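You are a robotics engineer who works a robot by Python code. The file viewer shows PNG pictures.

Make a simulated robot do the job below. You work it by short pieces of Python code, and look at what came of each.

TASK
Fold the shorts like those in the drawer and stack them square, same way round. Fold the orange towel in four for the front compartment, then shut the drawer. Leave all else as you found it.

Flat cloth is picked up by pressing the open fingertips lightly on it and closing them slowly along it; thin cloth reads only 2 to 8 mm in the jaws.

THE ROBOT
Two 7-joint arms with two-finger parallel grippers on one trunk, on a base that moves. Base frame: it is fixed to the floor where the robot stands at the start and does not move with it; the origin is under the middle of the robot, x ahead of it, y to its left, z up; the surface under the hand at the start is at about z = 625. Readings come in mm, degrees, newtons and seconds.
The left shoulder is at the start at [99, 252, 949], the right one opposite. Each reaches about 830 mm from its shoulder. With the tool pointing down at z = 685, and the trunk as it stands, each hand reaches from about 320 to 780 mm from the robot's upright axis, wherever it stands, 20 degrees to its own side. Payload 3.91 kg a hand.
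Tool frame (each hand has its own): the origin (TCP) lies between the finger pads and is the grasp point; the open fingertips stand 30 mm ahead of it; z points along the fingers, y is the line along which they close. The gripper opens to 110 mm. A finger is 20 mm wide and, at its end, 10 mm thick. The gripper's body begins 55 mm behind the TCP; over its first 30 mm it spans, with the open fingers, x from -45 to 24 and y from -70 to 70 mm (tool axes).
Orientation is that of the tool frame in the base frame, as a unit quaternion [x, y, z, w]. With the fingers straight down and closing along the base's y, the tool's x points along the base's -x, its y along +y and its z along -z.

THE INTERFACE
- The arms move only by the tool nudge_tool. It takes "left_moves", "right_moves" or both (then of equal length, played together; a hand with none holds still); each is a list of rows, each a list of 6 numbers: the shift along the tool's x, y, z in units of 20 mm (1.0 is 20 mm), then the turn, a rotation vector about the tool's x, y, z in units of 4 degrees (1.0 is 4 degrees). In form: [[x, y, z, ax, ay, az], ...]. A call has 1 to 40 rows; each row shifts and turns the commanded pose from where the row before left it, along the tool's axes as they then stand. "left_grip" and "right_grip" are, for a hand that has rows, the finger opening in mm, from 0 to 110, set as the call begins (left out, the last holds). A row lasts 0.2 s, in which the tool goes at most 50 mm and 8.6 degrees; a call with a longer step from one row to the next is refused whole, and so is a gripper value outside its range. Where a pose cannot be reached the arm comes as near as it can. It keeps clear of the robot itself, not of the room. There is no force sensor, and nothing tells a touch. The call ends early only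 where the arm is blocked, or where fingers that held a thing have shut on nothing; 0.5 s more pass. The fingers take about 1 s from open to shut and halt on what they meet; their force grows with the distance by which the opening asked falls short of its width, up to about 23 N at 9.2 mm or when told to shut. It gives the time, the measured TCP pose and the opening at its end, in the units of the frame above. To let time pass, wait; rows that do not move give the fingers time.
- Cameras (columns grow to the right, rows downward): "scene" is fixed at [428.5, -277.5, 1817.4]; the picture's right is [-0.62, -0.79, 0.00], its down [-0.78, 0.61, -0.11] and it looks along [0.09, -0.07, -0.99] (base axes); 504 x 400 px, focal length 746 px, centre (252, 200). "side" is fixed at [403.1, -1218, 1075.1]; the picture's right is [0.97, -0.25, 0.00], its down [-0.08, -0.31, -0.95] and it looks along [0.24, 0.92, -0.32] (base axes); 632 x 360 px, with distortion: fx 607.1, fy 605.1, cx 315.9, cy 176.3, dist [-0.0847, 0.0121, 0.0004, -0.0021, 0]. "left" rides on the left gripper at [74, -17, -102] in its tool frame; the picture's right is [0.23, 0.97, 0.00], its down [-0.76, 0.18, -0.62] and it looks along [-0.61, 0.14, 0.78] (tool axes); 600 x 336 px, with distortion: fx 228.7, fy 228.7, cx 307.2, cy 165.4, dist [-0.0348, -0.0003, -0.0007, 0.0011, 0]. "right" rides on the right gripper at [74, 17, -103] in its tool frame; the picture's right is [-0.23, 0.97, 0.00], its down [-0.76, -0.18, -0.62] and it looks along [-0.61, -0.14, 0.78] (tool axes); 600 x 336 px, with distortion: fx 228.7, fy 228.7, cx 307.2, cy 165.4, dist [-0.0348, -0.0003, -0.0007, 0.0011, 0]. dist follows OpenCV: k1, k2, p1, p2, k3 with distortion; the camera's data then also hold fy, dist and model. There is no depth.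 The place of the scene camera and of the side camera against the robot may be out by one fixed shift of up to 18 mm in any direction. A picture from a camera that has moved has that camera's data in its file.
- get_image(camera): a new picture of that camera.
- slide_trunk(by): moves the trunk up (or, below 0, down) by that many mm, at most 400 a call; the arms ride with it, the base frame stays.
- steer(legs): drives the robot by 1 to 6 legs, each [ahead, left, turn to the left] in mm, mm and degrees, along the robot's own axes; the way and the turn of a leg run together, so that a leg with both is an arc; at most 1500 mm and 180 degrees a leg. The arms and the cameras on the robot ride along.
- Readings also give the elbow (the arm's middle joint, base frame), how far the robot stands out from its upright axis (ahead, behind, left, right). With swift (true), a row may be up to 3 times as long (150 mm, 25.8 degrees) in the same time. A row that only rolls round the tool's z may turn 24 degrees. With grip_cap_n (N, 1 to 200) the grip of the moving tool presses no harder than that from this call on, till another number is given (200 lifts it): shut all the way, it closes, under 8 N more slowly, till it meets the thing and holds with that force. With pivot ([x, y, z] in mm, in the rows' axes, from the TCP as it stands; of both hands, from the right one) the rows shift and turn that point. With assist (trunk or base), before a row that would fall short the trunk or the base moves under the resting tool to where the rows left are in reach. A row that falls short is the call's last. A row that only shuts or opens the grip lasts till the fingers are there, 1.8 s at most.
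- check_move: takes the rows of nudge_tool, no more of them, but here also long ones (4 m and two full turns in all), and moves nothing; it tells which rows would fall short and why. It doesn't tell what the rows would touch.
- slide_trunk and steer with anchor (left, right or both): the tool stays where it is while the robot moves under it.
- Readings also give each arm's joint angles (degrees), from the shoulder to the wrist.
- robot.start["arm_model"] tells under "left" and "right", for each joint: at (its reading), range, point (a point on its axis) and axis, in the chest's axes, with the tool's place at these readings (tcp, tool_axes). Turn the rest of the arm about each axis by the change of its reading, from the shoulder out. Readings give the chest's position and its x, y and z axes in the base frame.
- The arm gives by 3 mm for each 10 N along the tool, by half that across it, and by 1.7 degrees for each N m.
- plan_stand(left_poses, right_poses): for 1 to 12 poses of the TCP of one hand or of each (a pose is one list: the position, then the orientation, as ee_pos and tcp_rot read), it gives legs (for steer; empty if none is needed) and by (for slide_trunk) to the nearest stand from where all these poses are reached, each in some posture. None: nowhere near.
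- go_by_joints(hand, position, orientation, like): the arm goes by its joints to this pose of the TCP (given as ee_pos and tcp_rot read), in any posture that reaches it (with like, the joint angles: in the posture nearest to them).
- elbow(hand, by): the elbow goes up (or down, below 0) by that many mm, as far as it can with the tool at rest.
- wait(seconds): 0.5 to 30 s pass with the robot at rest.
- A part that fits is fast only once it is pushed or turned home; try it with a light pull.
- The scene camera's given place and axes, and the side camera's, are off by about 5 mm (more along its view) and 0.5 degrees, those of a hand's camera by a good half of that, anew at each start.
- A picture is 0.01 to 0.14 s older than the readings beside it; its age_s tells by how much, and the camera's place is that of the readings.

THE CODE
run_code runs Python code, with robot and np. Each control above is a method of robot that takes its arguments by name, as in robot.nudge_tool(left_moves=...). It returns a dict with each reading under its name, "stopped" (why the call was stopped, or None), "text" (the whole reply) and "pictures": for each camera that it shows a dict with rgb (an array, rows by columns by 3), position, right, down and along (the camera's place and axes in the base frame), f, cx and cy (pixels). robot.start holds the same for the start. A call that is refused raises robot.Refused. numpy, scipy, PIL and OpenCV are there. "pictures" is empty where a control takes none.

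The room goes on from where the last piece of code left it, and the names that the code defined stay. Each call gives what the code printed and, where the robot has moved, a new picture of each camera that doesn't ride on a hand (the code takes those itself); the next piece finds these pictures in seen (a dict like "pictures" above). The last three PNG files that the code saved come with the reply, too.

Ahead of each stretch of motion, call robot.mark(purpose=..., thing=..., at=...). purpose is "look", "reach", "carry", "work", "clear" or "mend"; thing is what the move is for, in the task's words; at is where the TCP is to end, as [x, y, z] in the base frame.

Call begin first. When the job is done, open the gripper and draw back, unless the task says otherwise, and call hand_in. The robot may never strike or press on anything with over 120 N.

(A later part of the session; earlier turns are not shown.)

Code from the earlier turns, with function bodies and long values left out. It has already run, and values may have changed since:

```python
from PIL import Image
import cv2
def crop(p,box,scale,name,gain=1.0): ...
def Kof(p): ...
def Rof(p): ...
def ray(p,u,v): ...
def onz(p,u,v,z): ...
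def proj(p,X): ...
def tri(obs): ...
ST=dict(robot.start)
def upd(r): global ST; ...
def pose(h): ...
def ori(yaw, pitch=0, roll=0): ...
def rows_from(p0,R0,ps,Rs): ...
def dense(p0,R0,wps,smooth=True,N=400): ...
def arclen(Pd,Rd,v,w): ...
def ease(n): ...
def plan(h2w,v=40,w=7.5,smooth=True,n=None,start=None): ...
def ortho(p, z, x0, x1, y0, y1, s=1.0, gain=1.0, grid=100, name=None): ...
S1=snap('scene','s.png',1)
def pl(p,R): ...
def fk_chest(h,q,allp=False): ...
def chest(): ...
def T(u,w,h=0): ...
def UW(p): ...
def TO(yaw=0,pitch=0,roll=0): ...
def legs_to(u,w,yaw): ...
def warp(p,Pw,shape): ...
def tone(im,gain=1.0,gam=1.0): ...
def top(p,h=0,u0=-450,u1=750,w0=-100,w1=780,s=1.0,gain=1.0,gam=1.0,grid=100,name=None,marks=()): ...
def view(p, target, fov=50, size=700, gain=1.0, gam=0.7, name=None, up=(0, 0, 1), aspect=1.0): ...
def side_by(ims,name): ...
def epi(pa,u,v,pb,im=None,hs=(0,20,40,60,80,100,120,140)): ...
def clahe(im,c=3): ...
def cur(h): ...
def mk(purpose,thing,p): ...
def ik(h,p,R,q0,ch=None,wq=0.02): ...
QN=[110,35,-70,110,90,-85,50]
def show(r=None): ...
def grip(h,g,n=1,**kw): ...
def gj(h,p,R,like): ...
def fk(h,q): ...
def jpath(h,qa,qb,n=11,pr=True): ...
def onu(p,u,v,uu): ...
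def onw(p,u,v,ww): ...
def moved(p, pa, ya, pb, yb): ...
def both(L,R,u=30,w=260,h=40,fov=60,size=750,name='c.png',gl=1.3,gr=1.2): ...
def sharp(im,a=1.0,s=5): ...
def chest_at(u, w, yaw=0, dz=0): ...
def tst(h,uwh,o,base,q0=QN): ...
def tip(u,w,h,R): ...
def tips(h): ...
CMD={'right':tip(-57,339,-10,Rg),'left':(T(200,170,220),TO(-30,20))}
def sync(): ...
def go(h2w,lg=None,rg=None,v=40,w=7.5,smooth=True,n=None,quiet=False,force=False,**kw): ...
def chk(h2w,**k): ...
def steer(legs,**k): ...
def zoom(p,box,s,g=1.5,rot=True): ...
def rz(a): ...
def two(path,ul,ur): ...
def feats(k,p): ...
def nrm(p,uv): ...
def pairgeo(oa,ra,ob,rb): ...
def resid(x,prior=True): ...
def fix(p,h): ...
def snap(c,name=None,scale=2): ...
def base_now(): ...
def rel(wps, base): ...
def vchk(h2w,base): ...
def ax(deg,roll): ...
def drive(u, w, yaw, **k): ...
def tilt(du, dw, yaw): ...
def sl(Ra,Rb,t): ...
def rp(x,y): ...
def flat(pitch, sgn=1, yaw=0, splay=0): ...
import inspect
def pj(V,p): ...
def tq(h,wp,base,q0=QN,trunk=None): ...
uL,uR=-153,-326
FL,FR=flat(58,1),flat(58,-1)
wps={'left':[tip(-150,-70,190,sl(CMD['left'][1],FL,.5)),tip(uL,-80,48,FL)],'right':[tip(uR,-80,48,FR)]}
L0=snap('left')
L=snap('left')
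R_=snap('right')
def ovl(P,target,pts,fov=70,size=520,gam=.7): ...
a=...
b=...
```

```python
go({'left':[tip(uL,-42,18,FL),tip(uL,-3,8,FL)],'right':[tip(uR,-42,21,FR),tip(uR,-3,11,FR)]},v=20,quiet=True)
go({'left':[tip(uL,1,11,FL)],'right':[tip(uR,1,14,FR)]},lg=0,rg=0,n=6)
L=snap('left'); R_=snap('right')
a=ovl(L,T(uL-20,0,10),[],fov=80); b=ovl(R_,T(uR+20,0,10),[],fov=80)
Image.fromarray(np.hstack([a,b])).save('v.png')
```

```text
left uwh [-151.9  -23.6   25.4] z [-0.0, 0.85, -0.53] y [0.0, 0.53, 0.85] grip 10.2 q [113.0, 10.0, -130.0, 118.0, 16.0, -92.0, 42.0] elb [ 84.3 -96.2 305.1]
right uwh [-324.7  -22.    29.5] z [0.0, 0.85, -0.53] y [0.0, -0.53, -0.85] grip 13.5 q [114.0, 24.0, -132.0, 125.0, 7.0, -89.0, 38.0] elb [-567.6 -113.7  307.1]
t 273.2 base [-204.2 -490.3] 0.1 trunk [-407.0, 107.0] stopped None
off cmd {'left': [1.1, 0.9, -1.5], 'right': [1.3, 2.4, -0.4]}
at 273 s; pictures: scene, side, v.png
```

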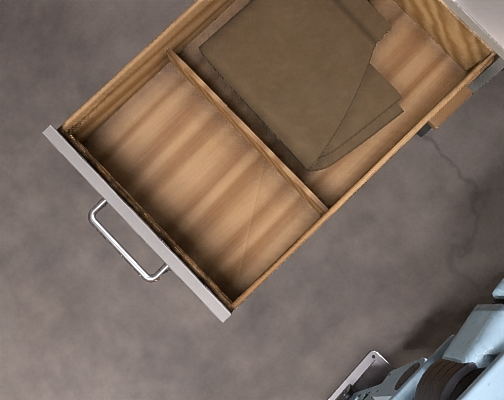

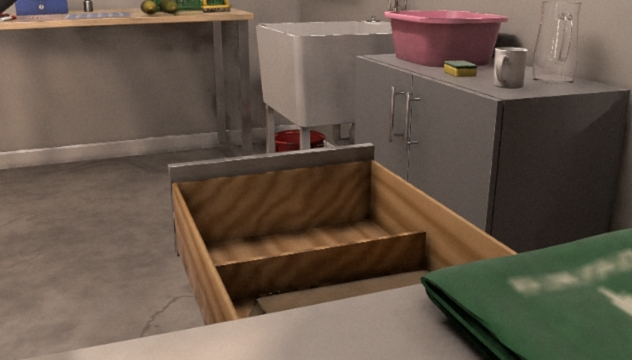

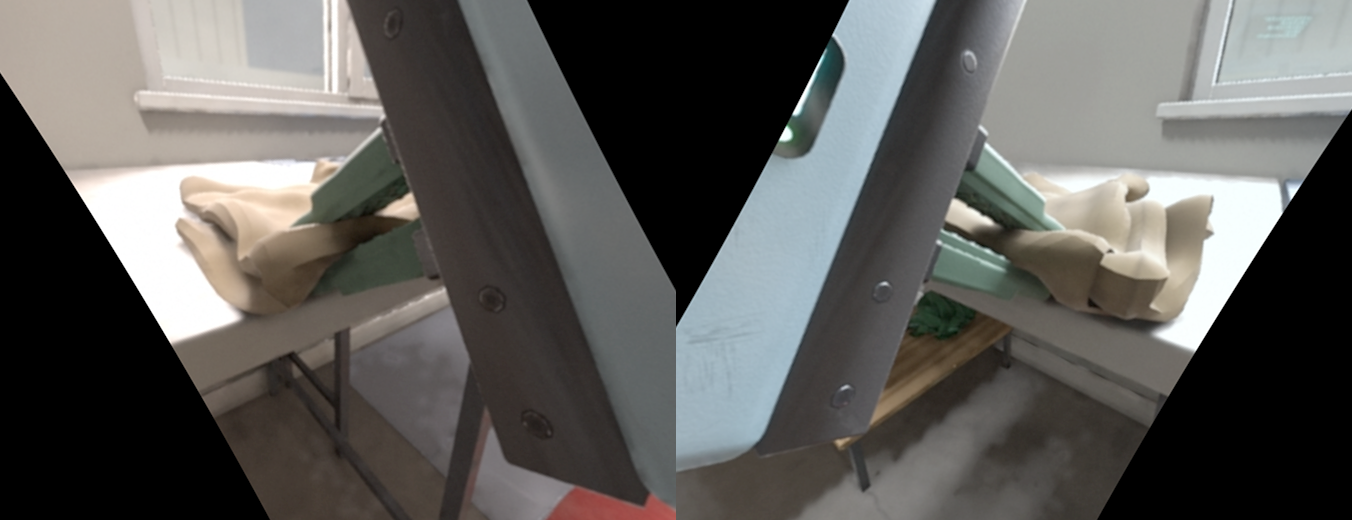

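```python
def two(lst,du=0,uL_=None,uR_=None):
    return {'left':[tip((uL_ or uL)+du,w,h-3,flat(p,1)) for w,h,p in lst],'right':[tip((uR_ or uR)+du,w,h,flat(p,-1)) for w,h,p in lst]}
lift=two([(25,110,42),(45,200,28),(55,275,20)])
chk(lift,v=30)
for base in [(520,-860,0),(500,-830,0)]:
    lst=[(base[1]+545,275,20),(-150,200,25),(-60,110,32),(-45,72,34),(-130,-25,34),(-245,-120,30),(-290,-60,30)]
    vchk(two(lst,du=721),base)
```

```text
11 rows: every row is in reach
(520, -860, 0) 23 left hand would fall short: row 14, 15 (row 14: the arm is stretched; short by 36.0 mm and 2.0 degrees; another posture of the arm reaches the last pose; with assist the robot looks for a place from which the rows are in reach)
right hand would fall short: row 15 (row 15: the arm is stretched; short by 30.0 mm and 1.0 degrees; another posture of the arm reaches the last pose; with assist the robot looks for a place f
(500, -830, 0) 22 every row is in reach
at 273 s; pictures: scene, side
```

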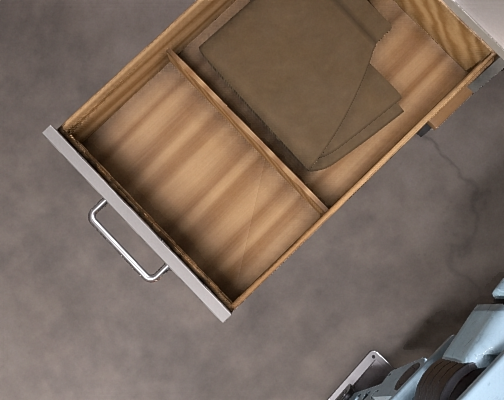

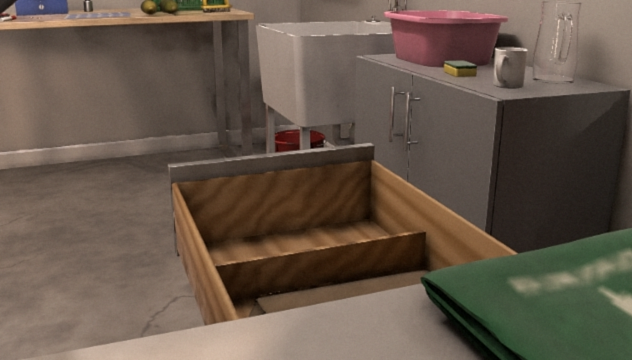

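```python
mk('carry','shorts',tip(uR+721,-245,-120,flat(30,-1))[0])
go(lift,v=30)
L=snap('left','L.png'); R_=snap('right','R.png')
```

```text
left uwh [-151.3   46.7  299.2] z [-0.0, 0.34, -0.94] y [0.0, 0.94, 0.34] grip 10.0 q [141.0, 20.0, -98.0, 96.0, 94.0, -83.0, -15.0] elb [ 136.1 -131.9  475. ]
right uwh [-324.9   47.8  302.9] z [-0.0, 0.34, -0.94] y [0.0, -0.94, -0.34] grip 8.0 q [144.0, 31.0, -101.0, 101.0, 95.0, -82.0, -20.0] elb [-599.2 -157.5  475.9]
t 275.9 base [-204.3 -490.4] 0.1 trunk [-407.0, 107.0] stopped None
off cmd {'left': [1.7, 1.9, -1.0], 'right': [1.1, 3.1, -0.3]}
at 276 s; pictures: scene, side, L.png, R.png
```

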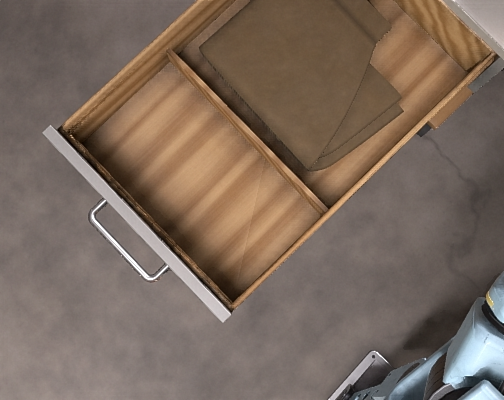

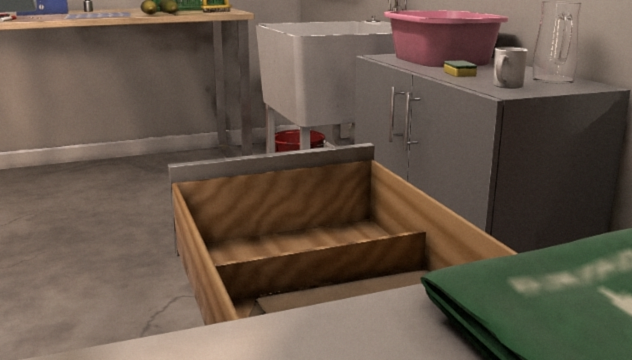

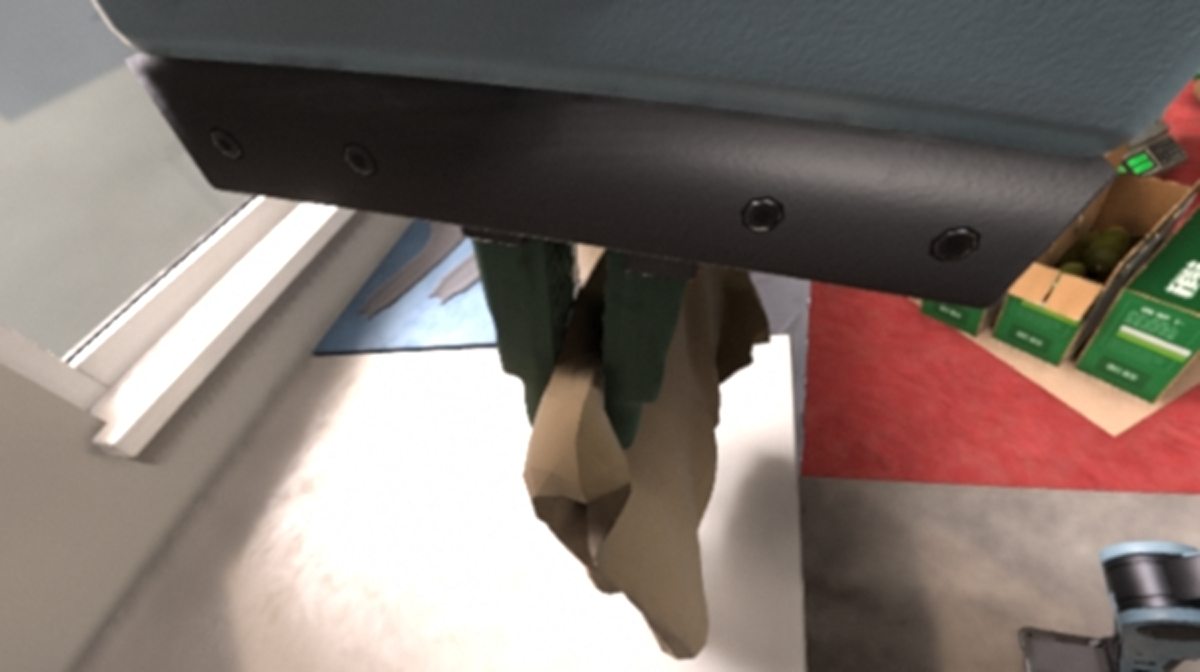

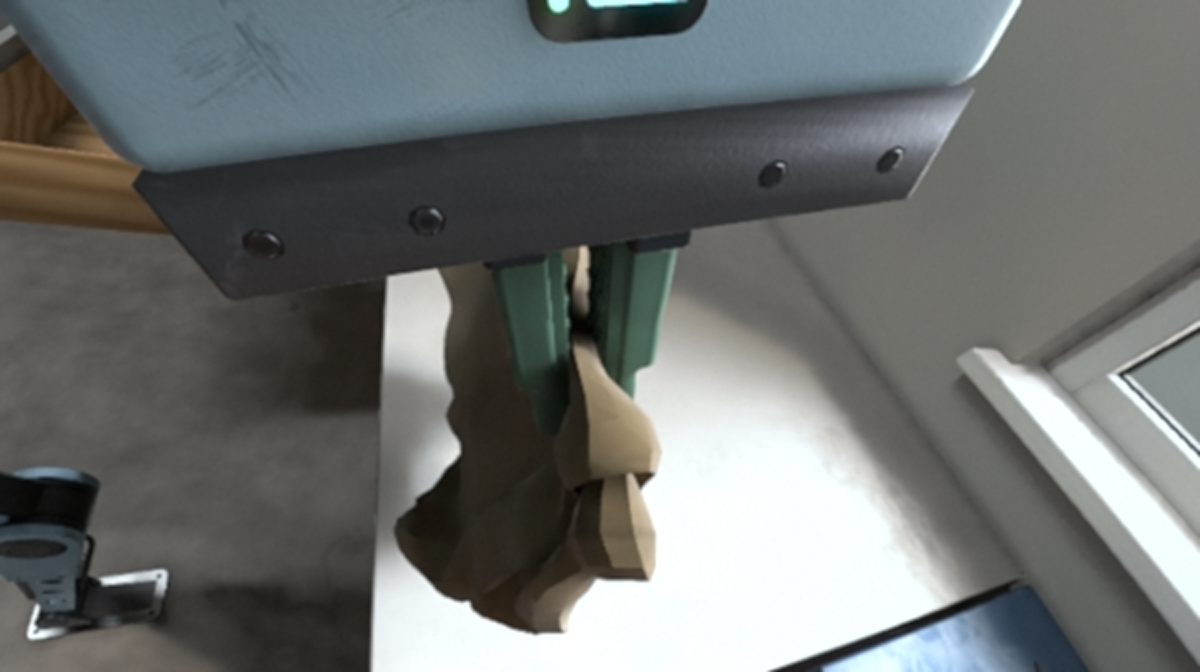

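```python
Sd=snap('side')
for z in (800,850,900):
    print(z,[np.round(UW(onz(Sd,x,y,z))[:2]).tolist() for x,y in [(357,55),(499,100),(628,91)]])
print('floor',[np.round(UW(onz(Sd,x,y,0))[:2]).tolist() for x,y in [(100,160),(240,160),(300,150),(494,240),(410,200)]])
print(ST['stands out'])
```

```text
800 [[1031.0, -1490.0], [1020.0, -676.0], [1412.0, -668.0]]
850 [[873.0, -1139.0], [864.0, -473.0], [1184.0, -466.0]]
900 [[714.0, -788.0], [707.0, -270.0], [957.0, -265.0]]
floor [[151.0, -3260.0], [944.0, -2961.0], [1349.0, -3037.0], [1676.0, -1469.0], [1571.0, -2014.0]]
[570.0, 290.0, 400.0, 460.0]
at 279 s; pictures: none, as the robot has not moved
```

```python
b=base_now(); print(b)
steer([[-320,230,0],[0,470,0]])
L=snap('left','L.png'); R_=snap('right','R.png'); Sd=snap('side','Sd.png')
```

```text
(np.float64(-204.29234114804515), np.float64(-490.3552990926587), 0.10000000000000853)
left uwh [ 547.1 -262.3  297.9] z [-0.0, 0.34, -0.94] y [-0.01, 0.94, 0.34] grip 10.0 q [141.0, 20.0, -99.0, 96.0, 94.0, -83.0, -15.0] elb [ 836.6 -437.6  474. ]
right uwh [ 374.  -263.1  301.9] z [-0.01, 0.34, -0.94] y [0.01, -0.94, -0.34] grip 8.0 q [144.0, 31.0, -101.0, 102.0, 95.0, -81.0, -20.0] elb [ 101.  -471.3  475.9]
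t 286.2 base [ 506.3 -796.4] -0.8 trunk [-408.0, 106.0] stopped None
at 286 s; pictures: scene, side, L.png, R.png, Sd.png
```

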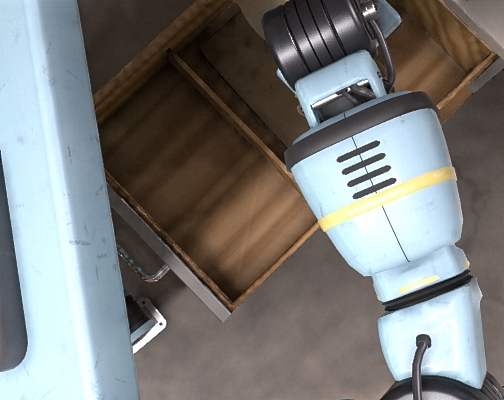

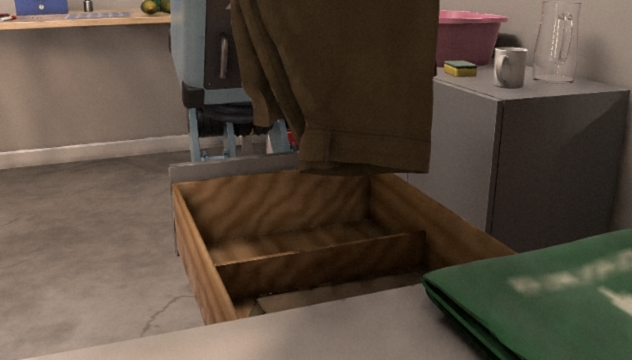

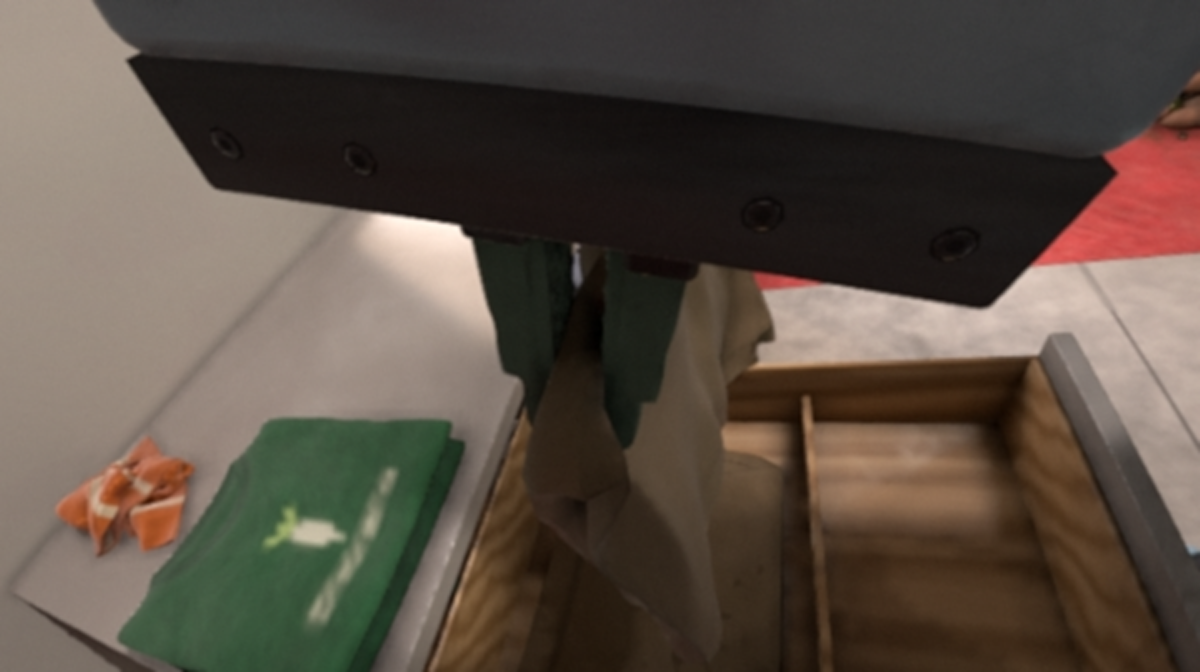

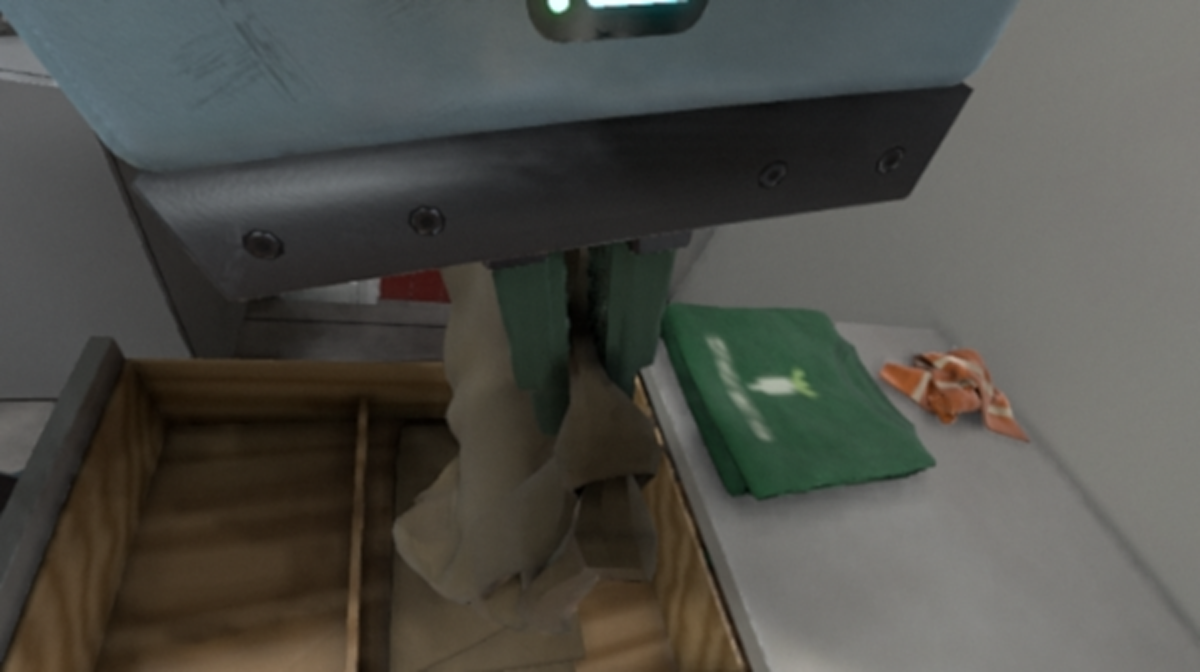

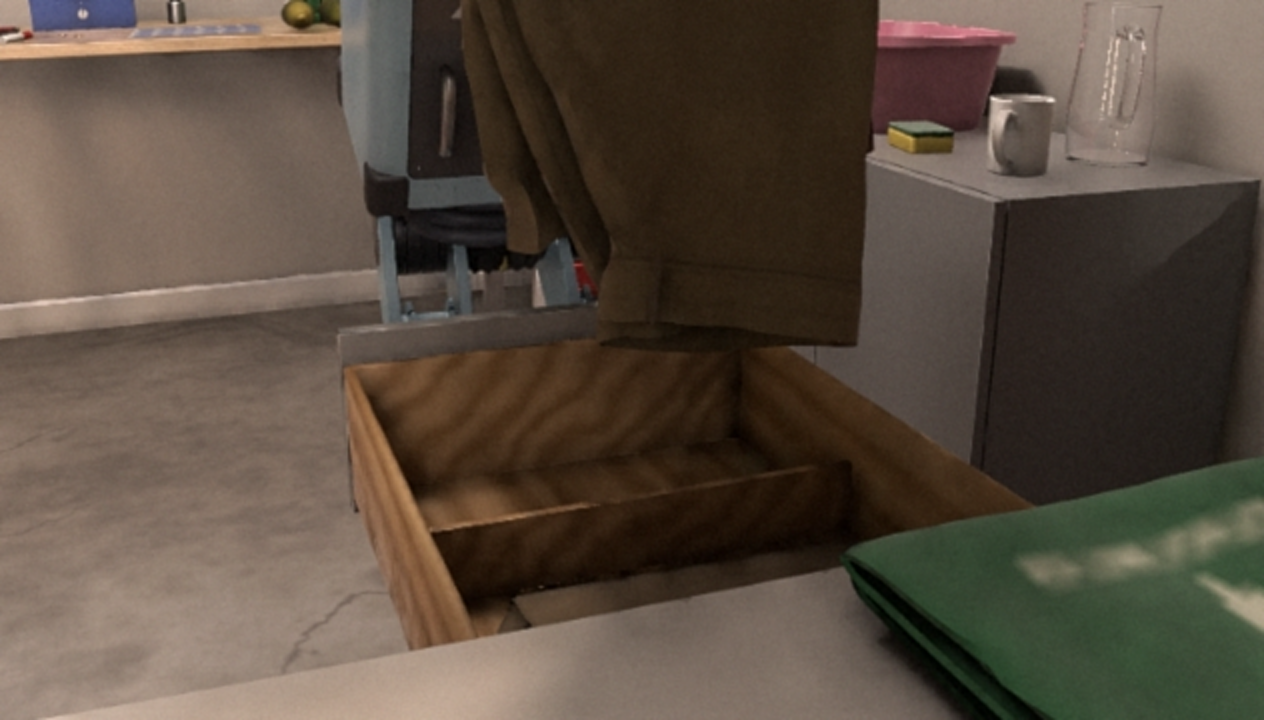

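```python
kw=dict(u0=230,u1=720,w0=-620,w1=80,s=1.0,grid=50,gam=.5)
Image.fromarray(np.hstack([top(P,h=-175,**kw) for P in (L,R_,S1)])).save('t.png')
Image.fromarray(np.hstack([top(P,h=-58,**kw) for P in (L,R_,S1)])).save('t2.png')
```

```text
at 286 s; pictures: t.png, t2.png
```

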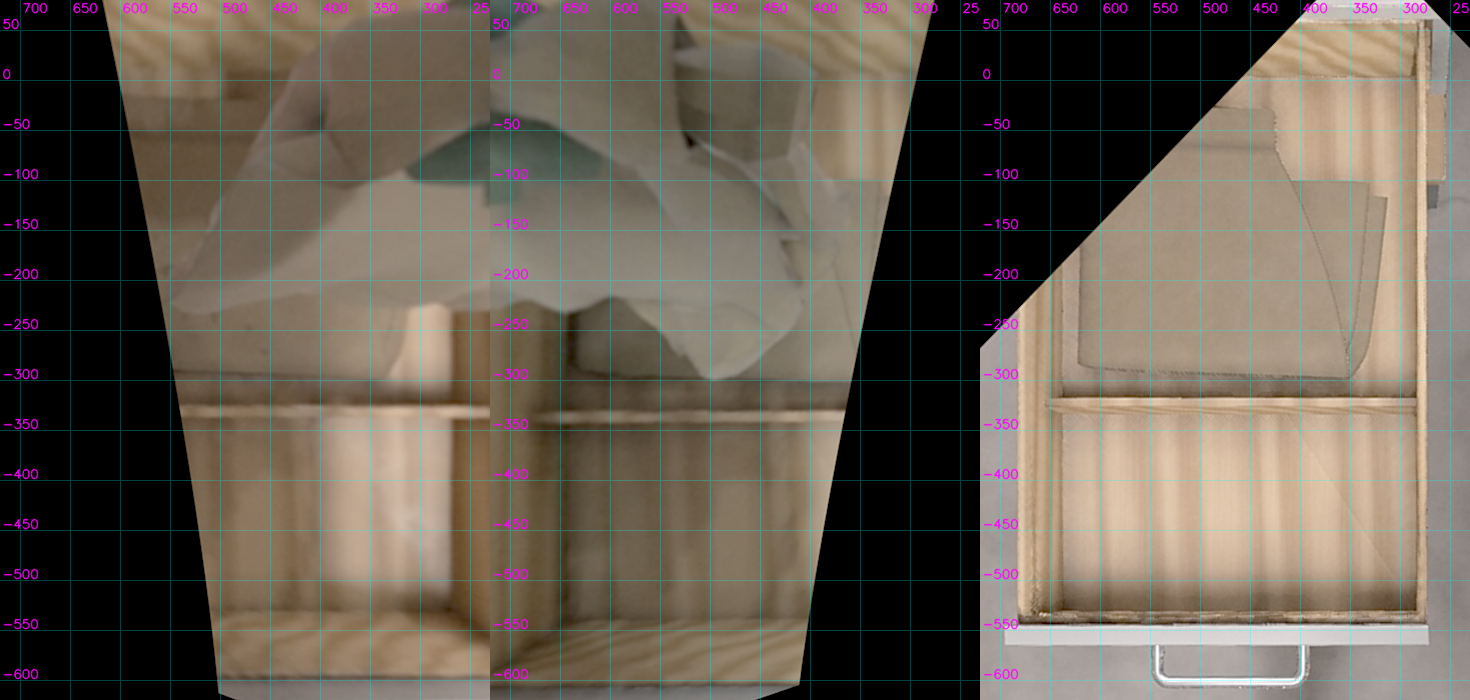

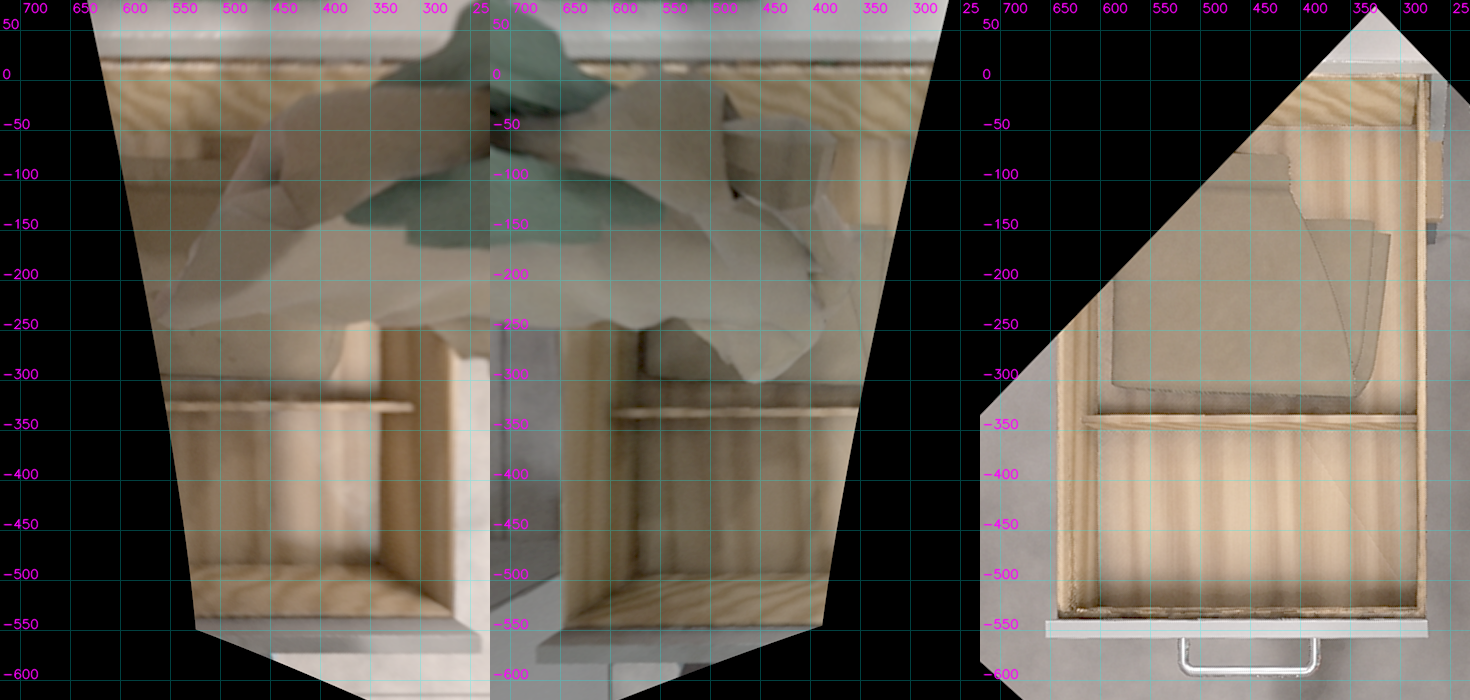

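```python
print(tips('left'),tips('right'))
for nm,(x,y) in dict(band_in=(859,345),band_out=(602,344),band_mid=(700,351),edge_top=(878,0),hem_out=(507,250),edge_mid=(866,180)).items():
    print(nm,[np.round(UW(onw(Sd,x/2,y/2,w))).tolist() for w in (-230,-250)])
for nm,(x,y) in dict(panelL=(340,332),panelR=(745,289)).items():
    print(nm,np.round(UW(onw(Sd,x/2,y/2,-552))).tolist())
print('div',np.round(UW(onw(Sd,851/2,463/2,-333))),np.round(UW(onw(Sd,515/2,597/2,-299))),np.round(UW(onw(Sd,738/2,440/2,-535))))
```

```text
[ 547.  -252.   269.7] [ 373.8 -252.8  273.7]
band_in [[428.0, -524.0, -789.0], [439.0, -503.0, -796.0]]
band_out [[246.0, -543.0, -767.0], [251.0, -522.0, -774.0]]
band_mid [[312.0, -536.0, -779.0], [319.0, -515.0, -787.0]]
edge_top [[428.0, -524.0, -563.0], [438.0, -503.0, -564.0]]
hem_out [[188.0, -549.0, -702.0], [191.0, -528.0, -707.0]]
edge_mid [[426.0, -525.0, -676.0], [436.0, -503.0, -680.0]]
panelL [92.0, -235.0, -842.0]
panelR [466.0, -197.0, -842.0]
div [ 481. -416. -929.] [ 196. -479. -974.] [ 457. -215. -988.]
at 286 s; pictures: none, as the robot has not moved
```

```python
for nm,(x,y) in dict(band_in=(859,345),band_out=(602,344),band_mid=(700,351),edge_top=(878,0),hem_out=(507,250),edge_mid=(866,180)).items():
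    print(nm,[np.round(onw(Sd,x/2,y/2,w)).tolist() for w in (-230,-250)])
for nm,(x,y) in dict(panelL=(340,332),panelR=(745,289)).items():
    print(nm,np.round(onw(Sd,x/2,y/2,-552)).tolist())
print('div',np.round(onw(Sd,851/2,463/2,-333)),np.round(onw(Sd,515/2,597/2,-299)),np.round(onw(Sd,738/2,440/2,-535)))
```

```text
band_in [[573.0, -230.0, 14.0], [585.0, -250.0, 7.0]]
band_out [[390.0, -230.0, 36.0], [397.0, -250.0, 29.0]]
band_mid [[456.0, -230.0, 24.0], [465.0, -250.0, 16.0]]
edge_top [[572.0, -230.0, 240.0], [585.0, -250.0, 239.0]]
hem_out [[332.0, -230.0, 101.0], [337.0, -250.0, 96.0]]
edge_mid [[571.0, -230.0, 127.0], [583.0, -250.0, 123.0]]
panelL [268.0, -552.0, -39.0]
panelR [643.0, -552.0, -39.0]
div [ 636. -333. -126.] [ 347. -299. -171.] [ 633. -535. -185.]
at 286 s; pictures: none, as the robot has not moved
```

```python
DU=732
wps=two([(-130,235,26),(-75,160,32),(-42,104,34)],du=DU)
chk(wps,v=28)
go(wps,v=28)
L=snap('left','L.png'); R_=snap('right','R.png'); Sd=snap('side','Sd.png')
```

```text
12 rows: every row is in reach
left uwh [578.1 -58.7 126.1] z [-0.0, 0.56, -0.83] y [-0.0, 0.83, 0.56] grip 10.0 q [118.0, 8.0, -107.0, 54.0, 73.0, -55.0, -34.0] elb [ 770.5 -400.1  344.1]
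right uwh [405.5 -59.4 128.9] z [0.0, 0.55, -0.83] y [-0.0, -0.83, -0.55] grip 8.0 q [119.0, 9.0, -109.0, 54.0, 76.0, -54.0, -36.0] elb [ 223.3 -406.4  348.8]
t 289.9 base [ 506.2 -796.4] -0.8 trunk [-408.0, 106.0] stopped None
off cmd {'left': [-0.9, 0.1, 0.2], 'right': [-0.5, -0.7, 0.0]}
at 290 s; pictures: scene, side, L.png, R.png, Sd.png
```

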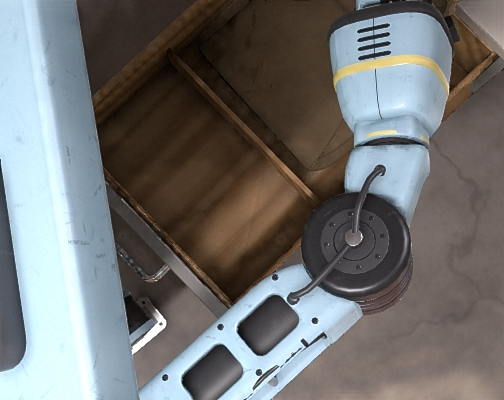

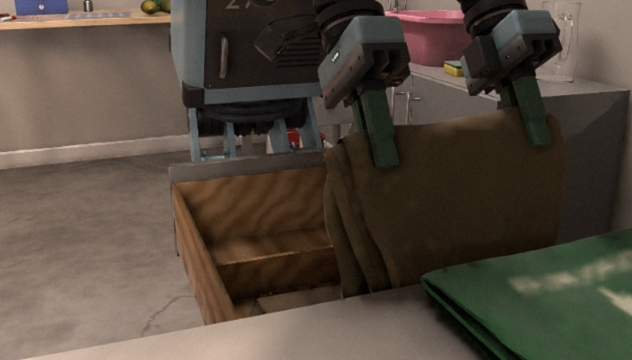

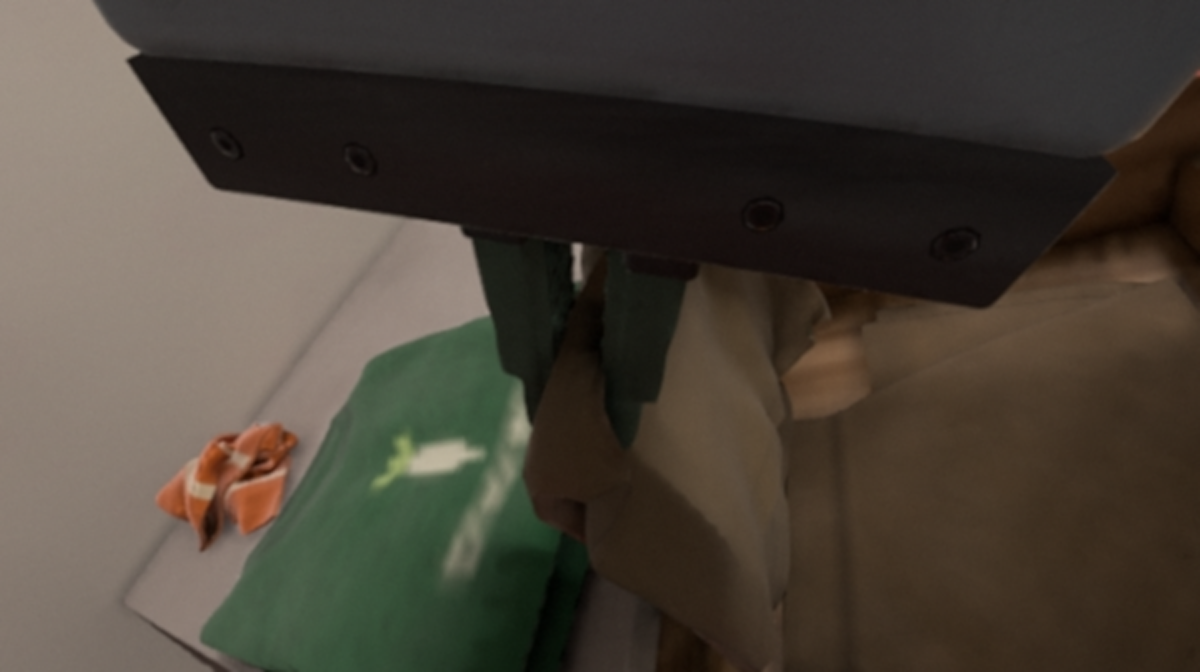

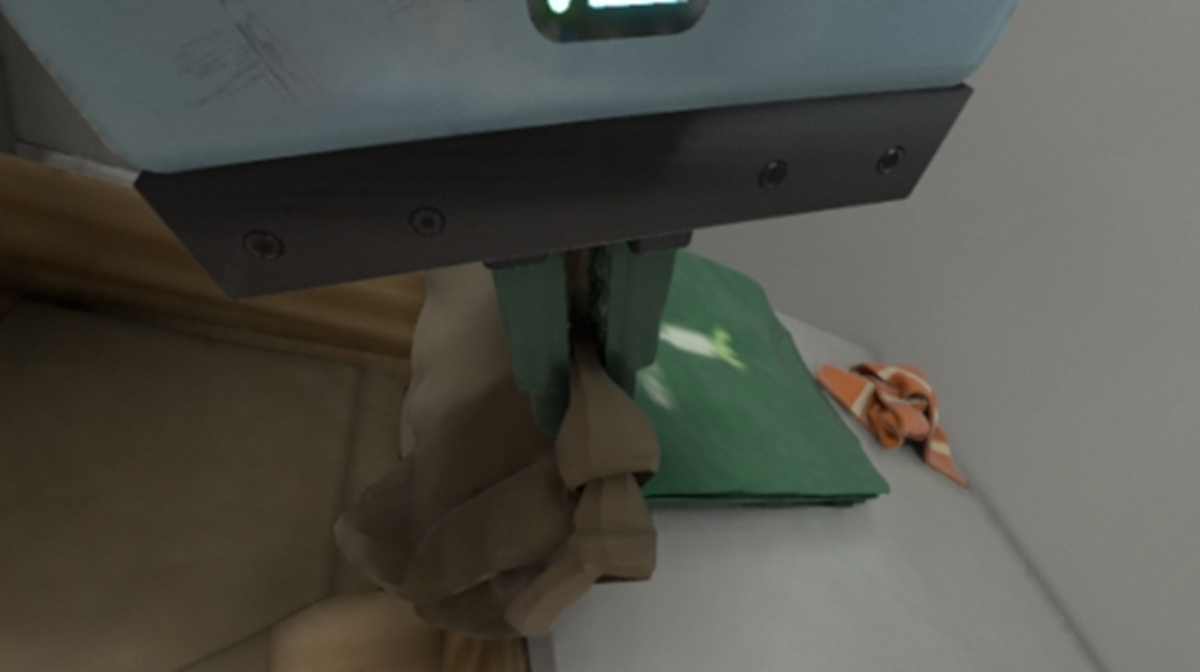

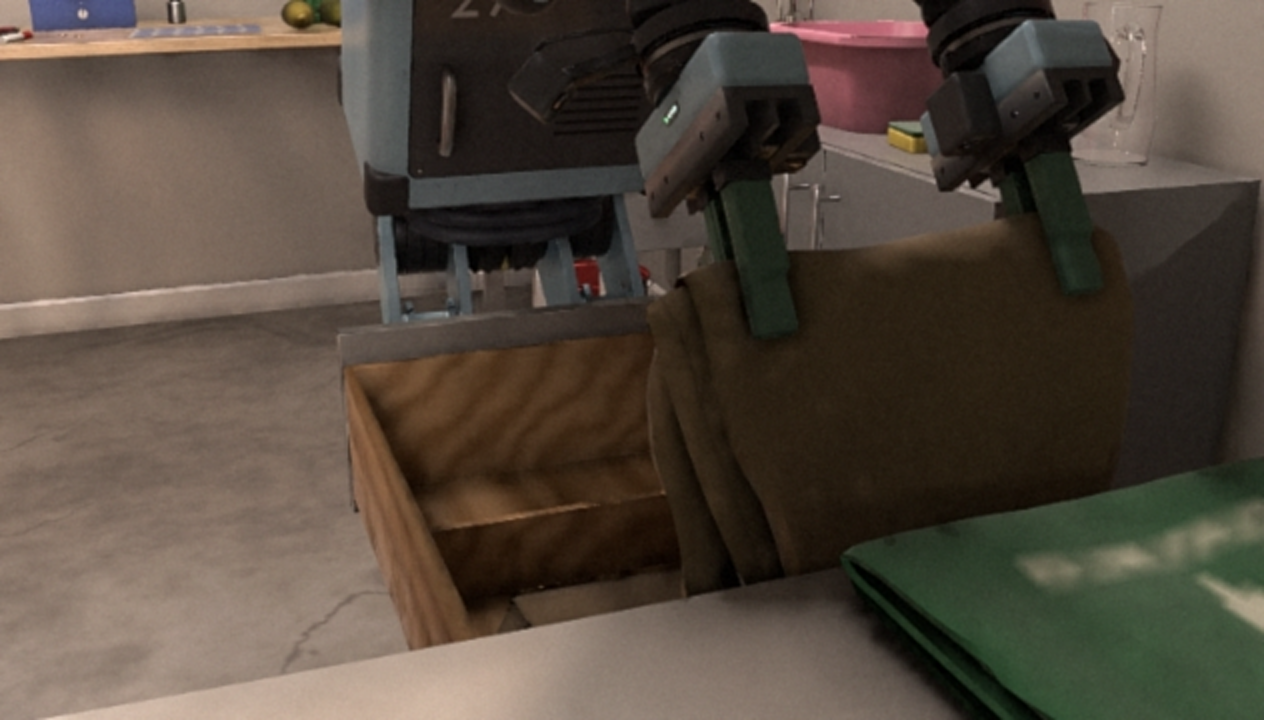

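```python
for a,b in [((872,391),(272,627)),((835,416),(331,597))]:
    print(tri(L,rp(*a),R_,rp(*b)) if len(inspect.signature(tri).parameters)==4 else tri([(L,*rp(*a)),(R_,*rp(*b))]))
kw=dict(u0=270,u1=680,w0=-340,w1=40,s=1.3,grid=50,gam=.45)
Image.fromarray(np.hstack([top(P,h=-168,**kw) for P in (L,R_,S1)])).save('t.png')
```

```text
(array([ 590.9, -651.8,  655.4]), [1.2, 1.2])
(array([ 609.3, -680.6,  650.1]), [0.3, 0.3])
at 290 s; pictures: t.png
```

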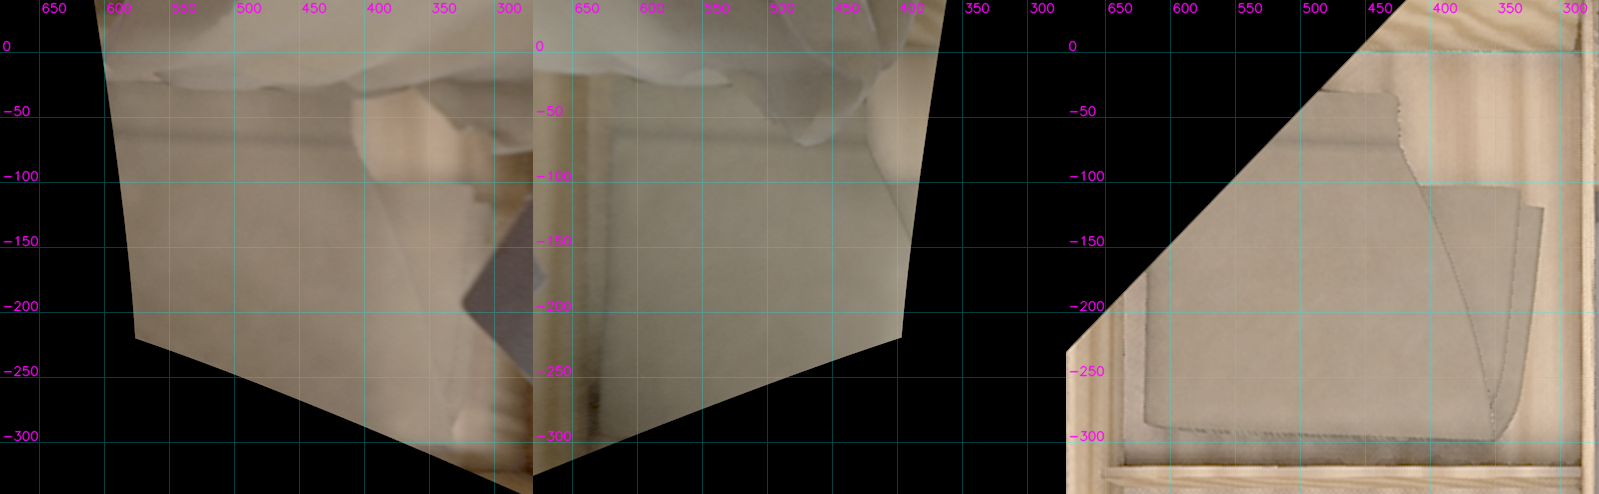

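```python
wps=two([(-80,55,43),(-128,8,50)],du=DU-1)
chk(wps,v=20)
go(wps,v=20)
L=snap('left','L.png'); R_=snap('right','R.png'); Sd=snap('side','Sd.png')
```

```text
9 rows: every row is in reach
left uwh [ 577.4 -151.1   24. ] z [-0.0, 0.77, -0.64] y [-0.0, 0.64, 0.77] grip 10.0 q [111.0, 17.0, -118.0, 86.0, 27.0, -58.0, 14.0] elb [ 821.5 -409.2  298.9]
right uwh [ 405.4 -151.4   27.5] z [-0.0, 0.77, -0.64] y [0.0, -0.64, -0.77] grip 8.0 q [112.0, 18.0, -119.0, 87.0, 28.0, -56.0, 13.0] elb [ 168.1 -418.1  305. ]
t 292.6 base [ 506.2 -796.4] -0.8 trunk [-408.0, 106.0] stopped None
off cmd {'left': [-0.6, -0.1, -0.3], 'right': [0.4, -0.4, 0.2]}
at 293 s; pictures: scene, side, L.png, R.png, Sd.png
```

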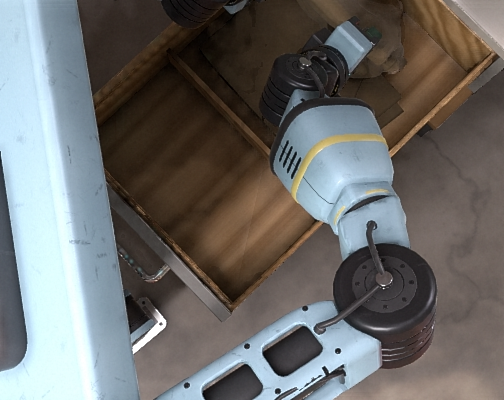

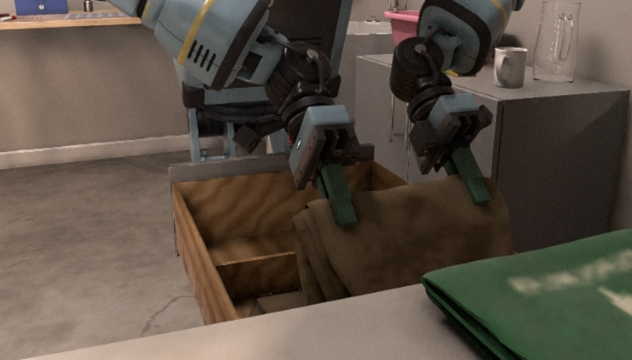

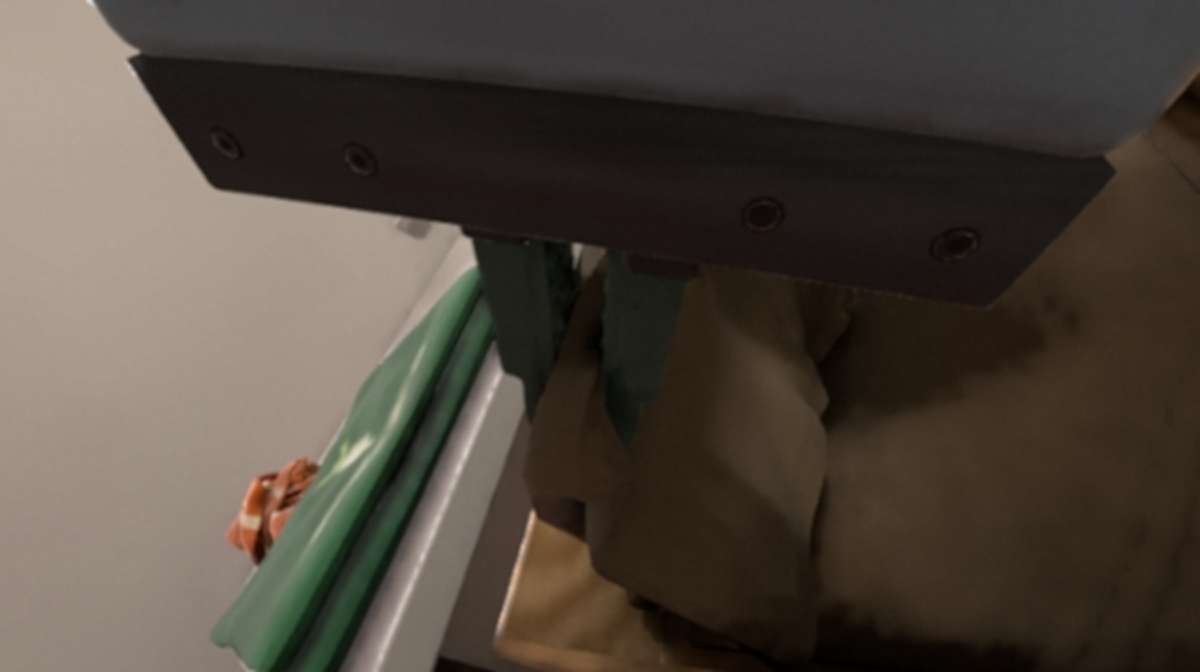

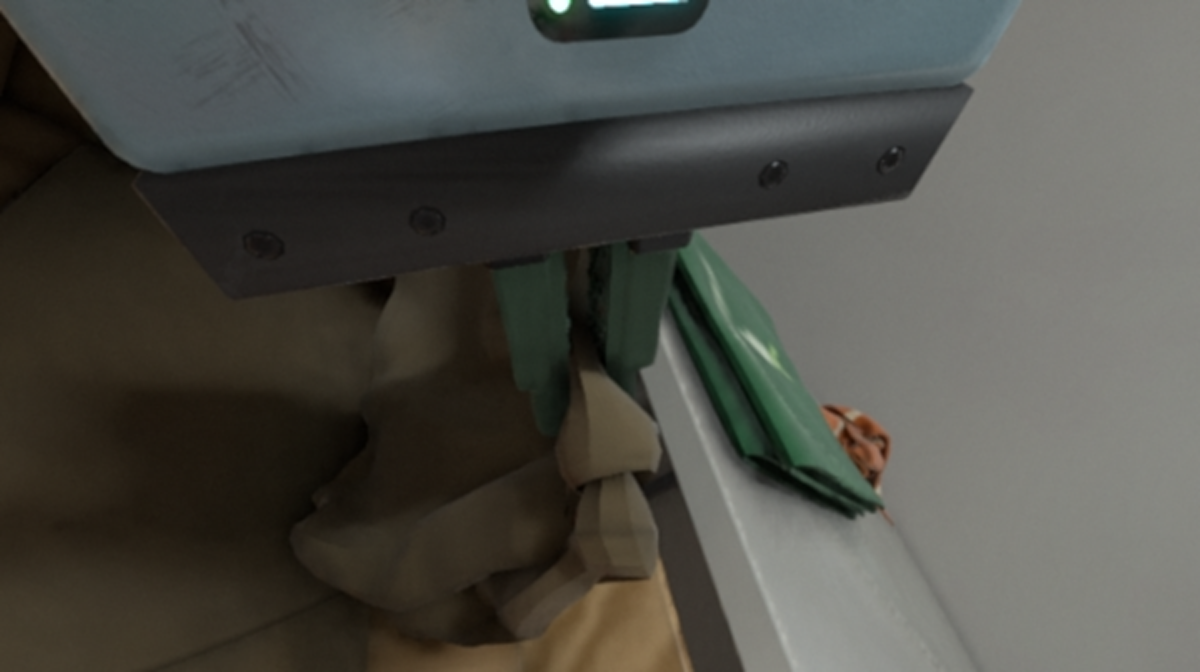

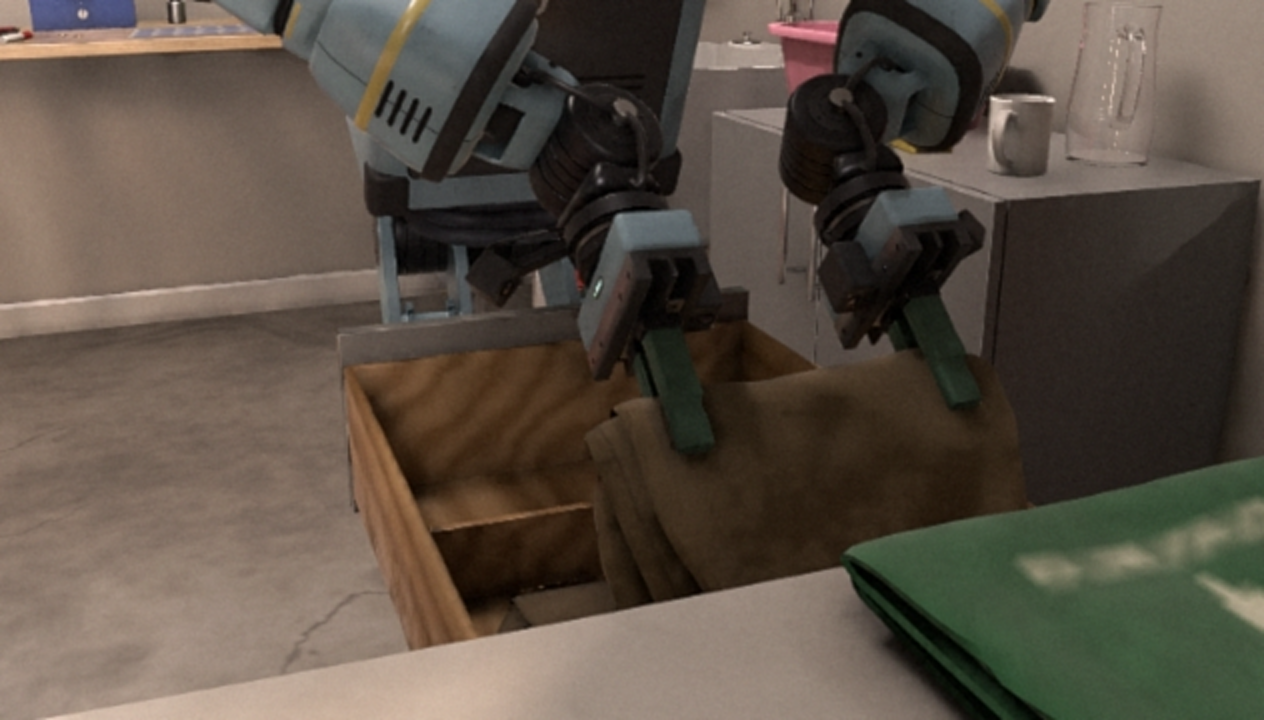

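```python
S=snap('scene')
kw=dict(u0=270,u1=680,w0=-340,w1=40,s=1.5,grid=50)
Image.fromarray(np.hstack([top(S,h=-145,gam=.45,gain=1.3,**kw),top(S1,h=-145,gam=.6,**kw)])).save('t.png')
a=ovl(L,T(560,-90,-120),[],fov=80,gam=.45); b=ovl(R_,T(420,-90,-120),[],fov=80,gam=.45)
Image.fromarray(np.hstack([a,b])).save('v.png')
```

```text
at 294 s; pictures: t.png, v.png
```

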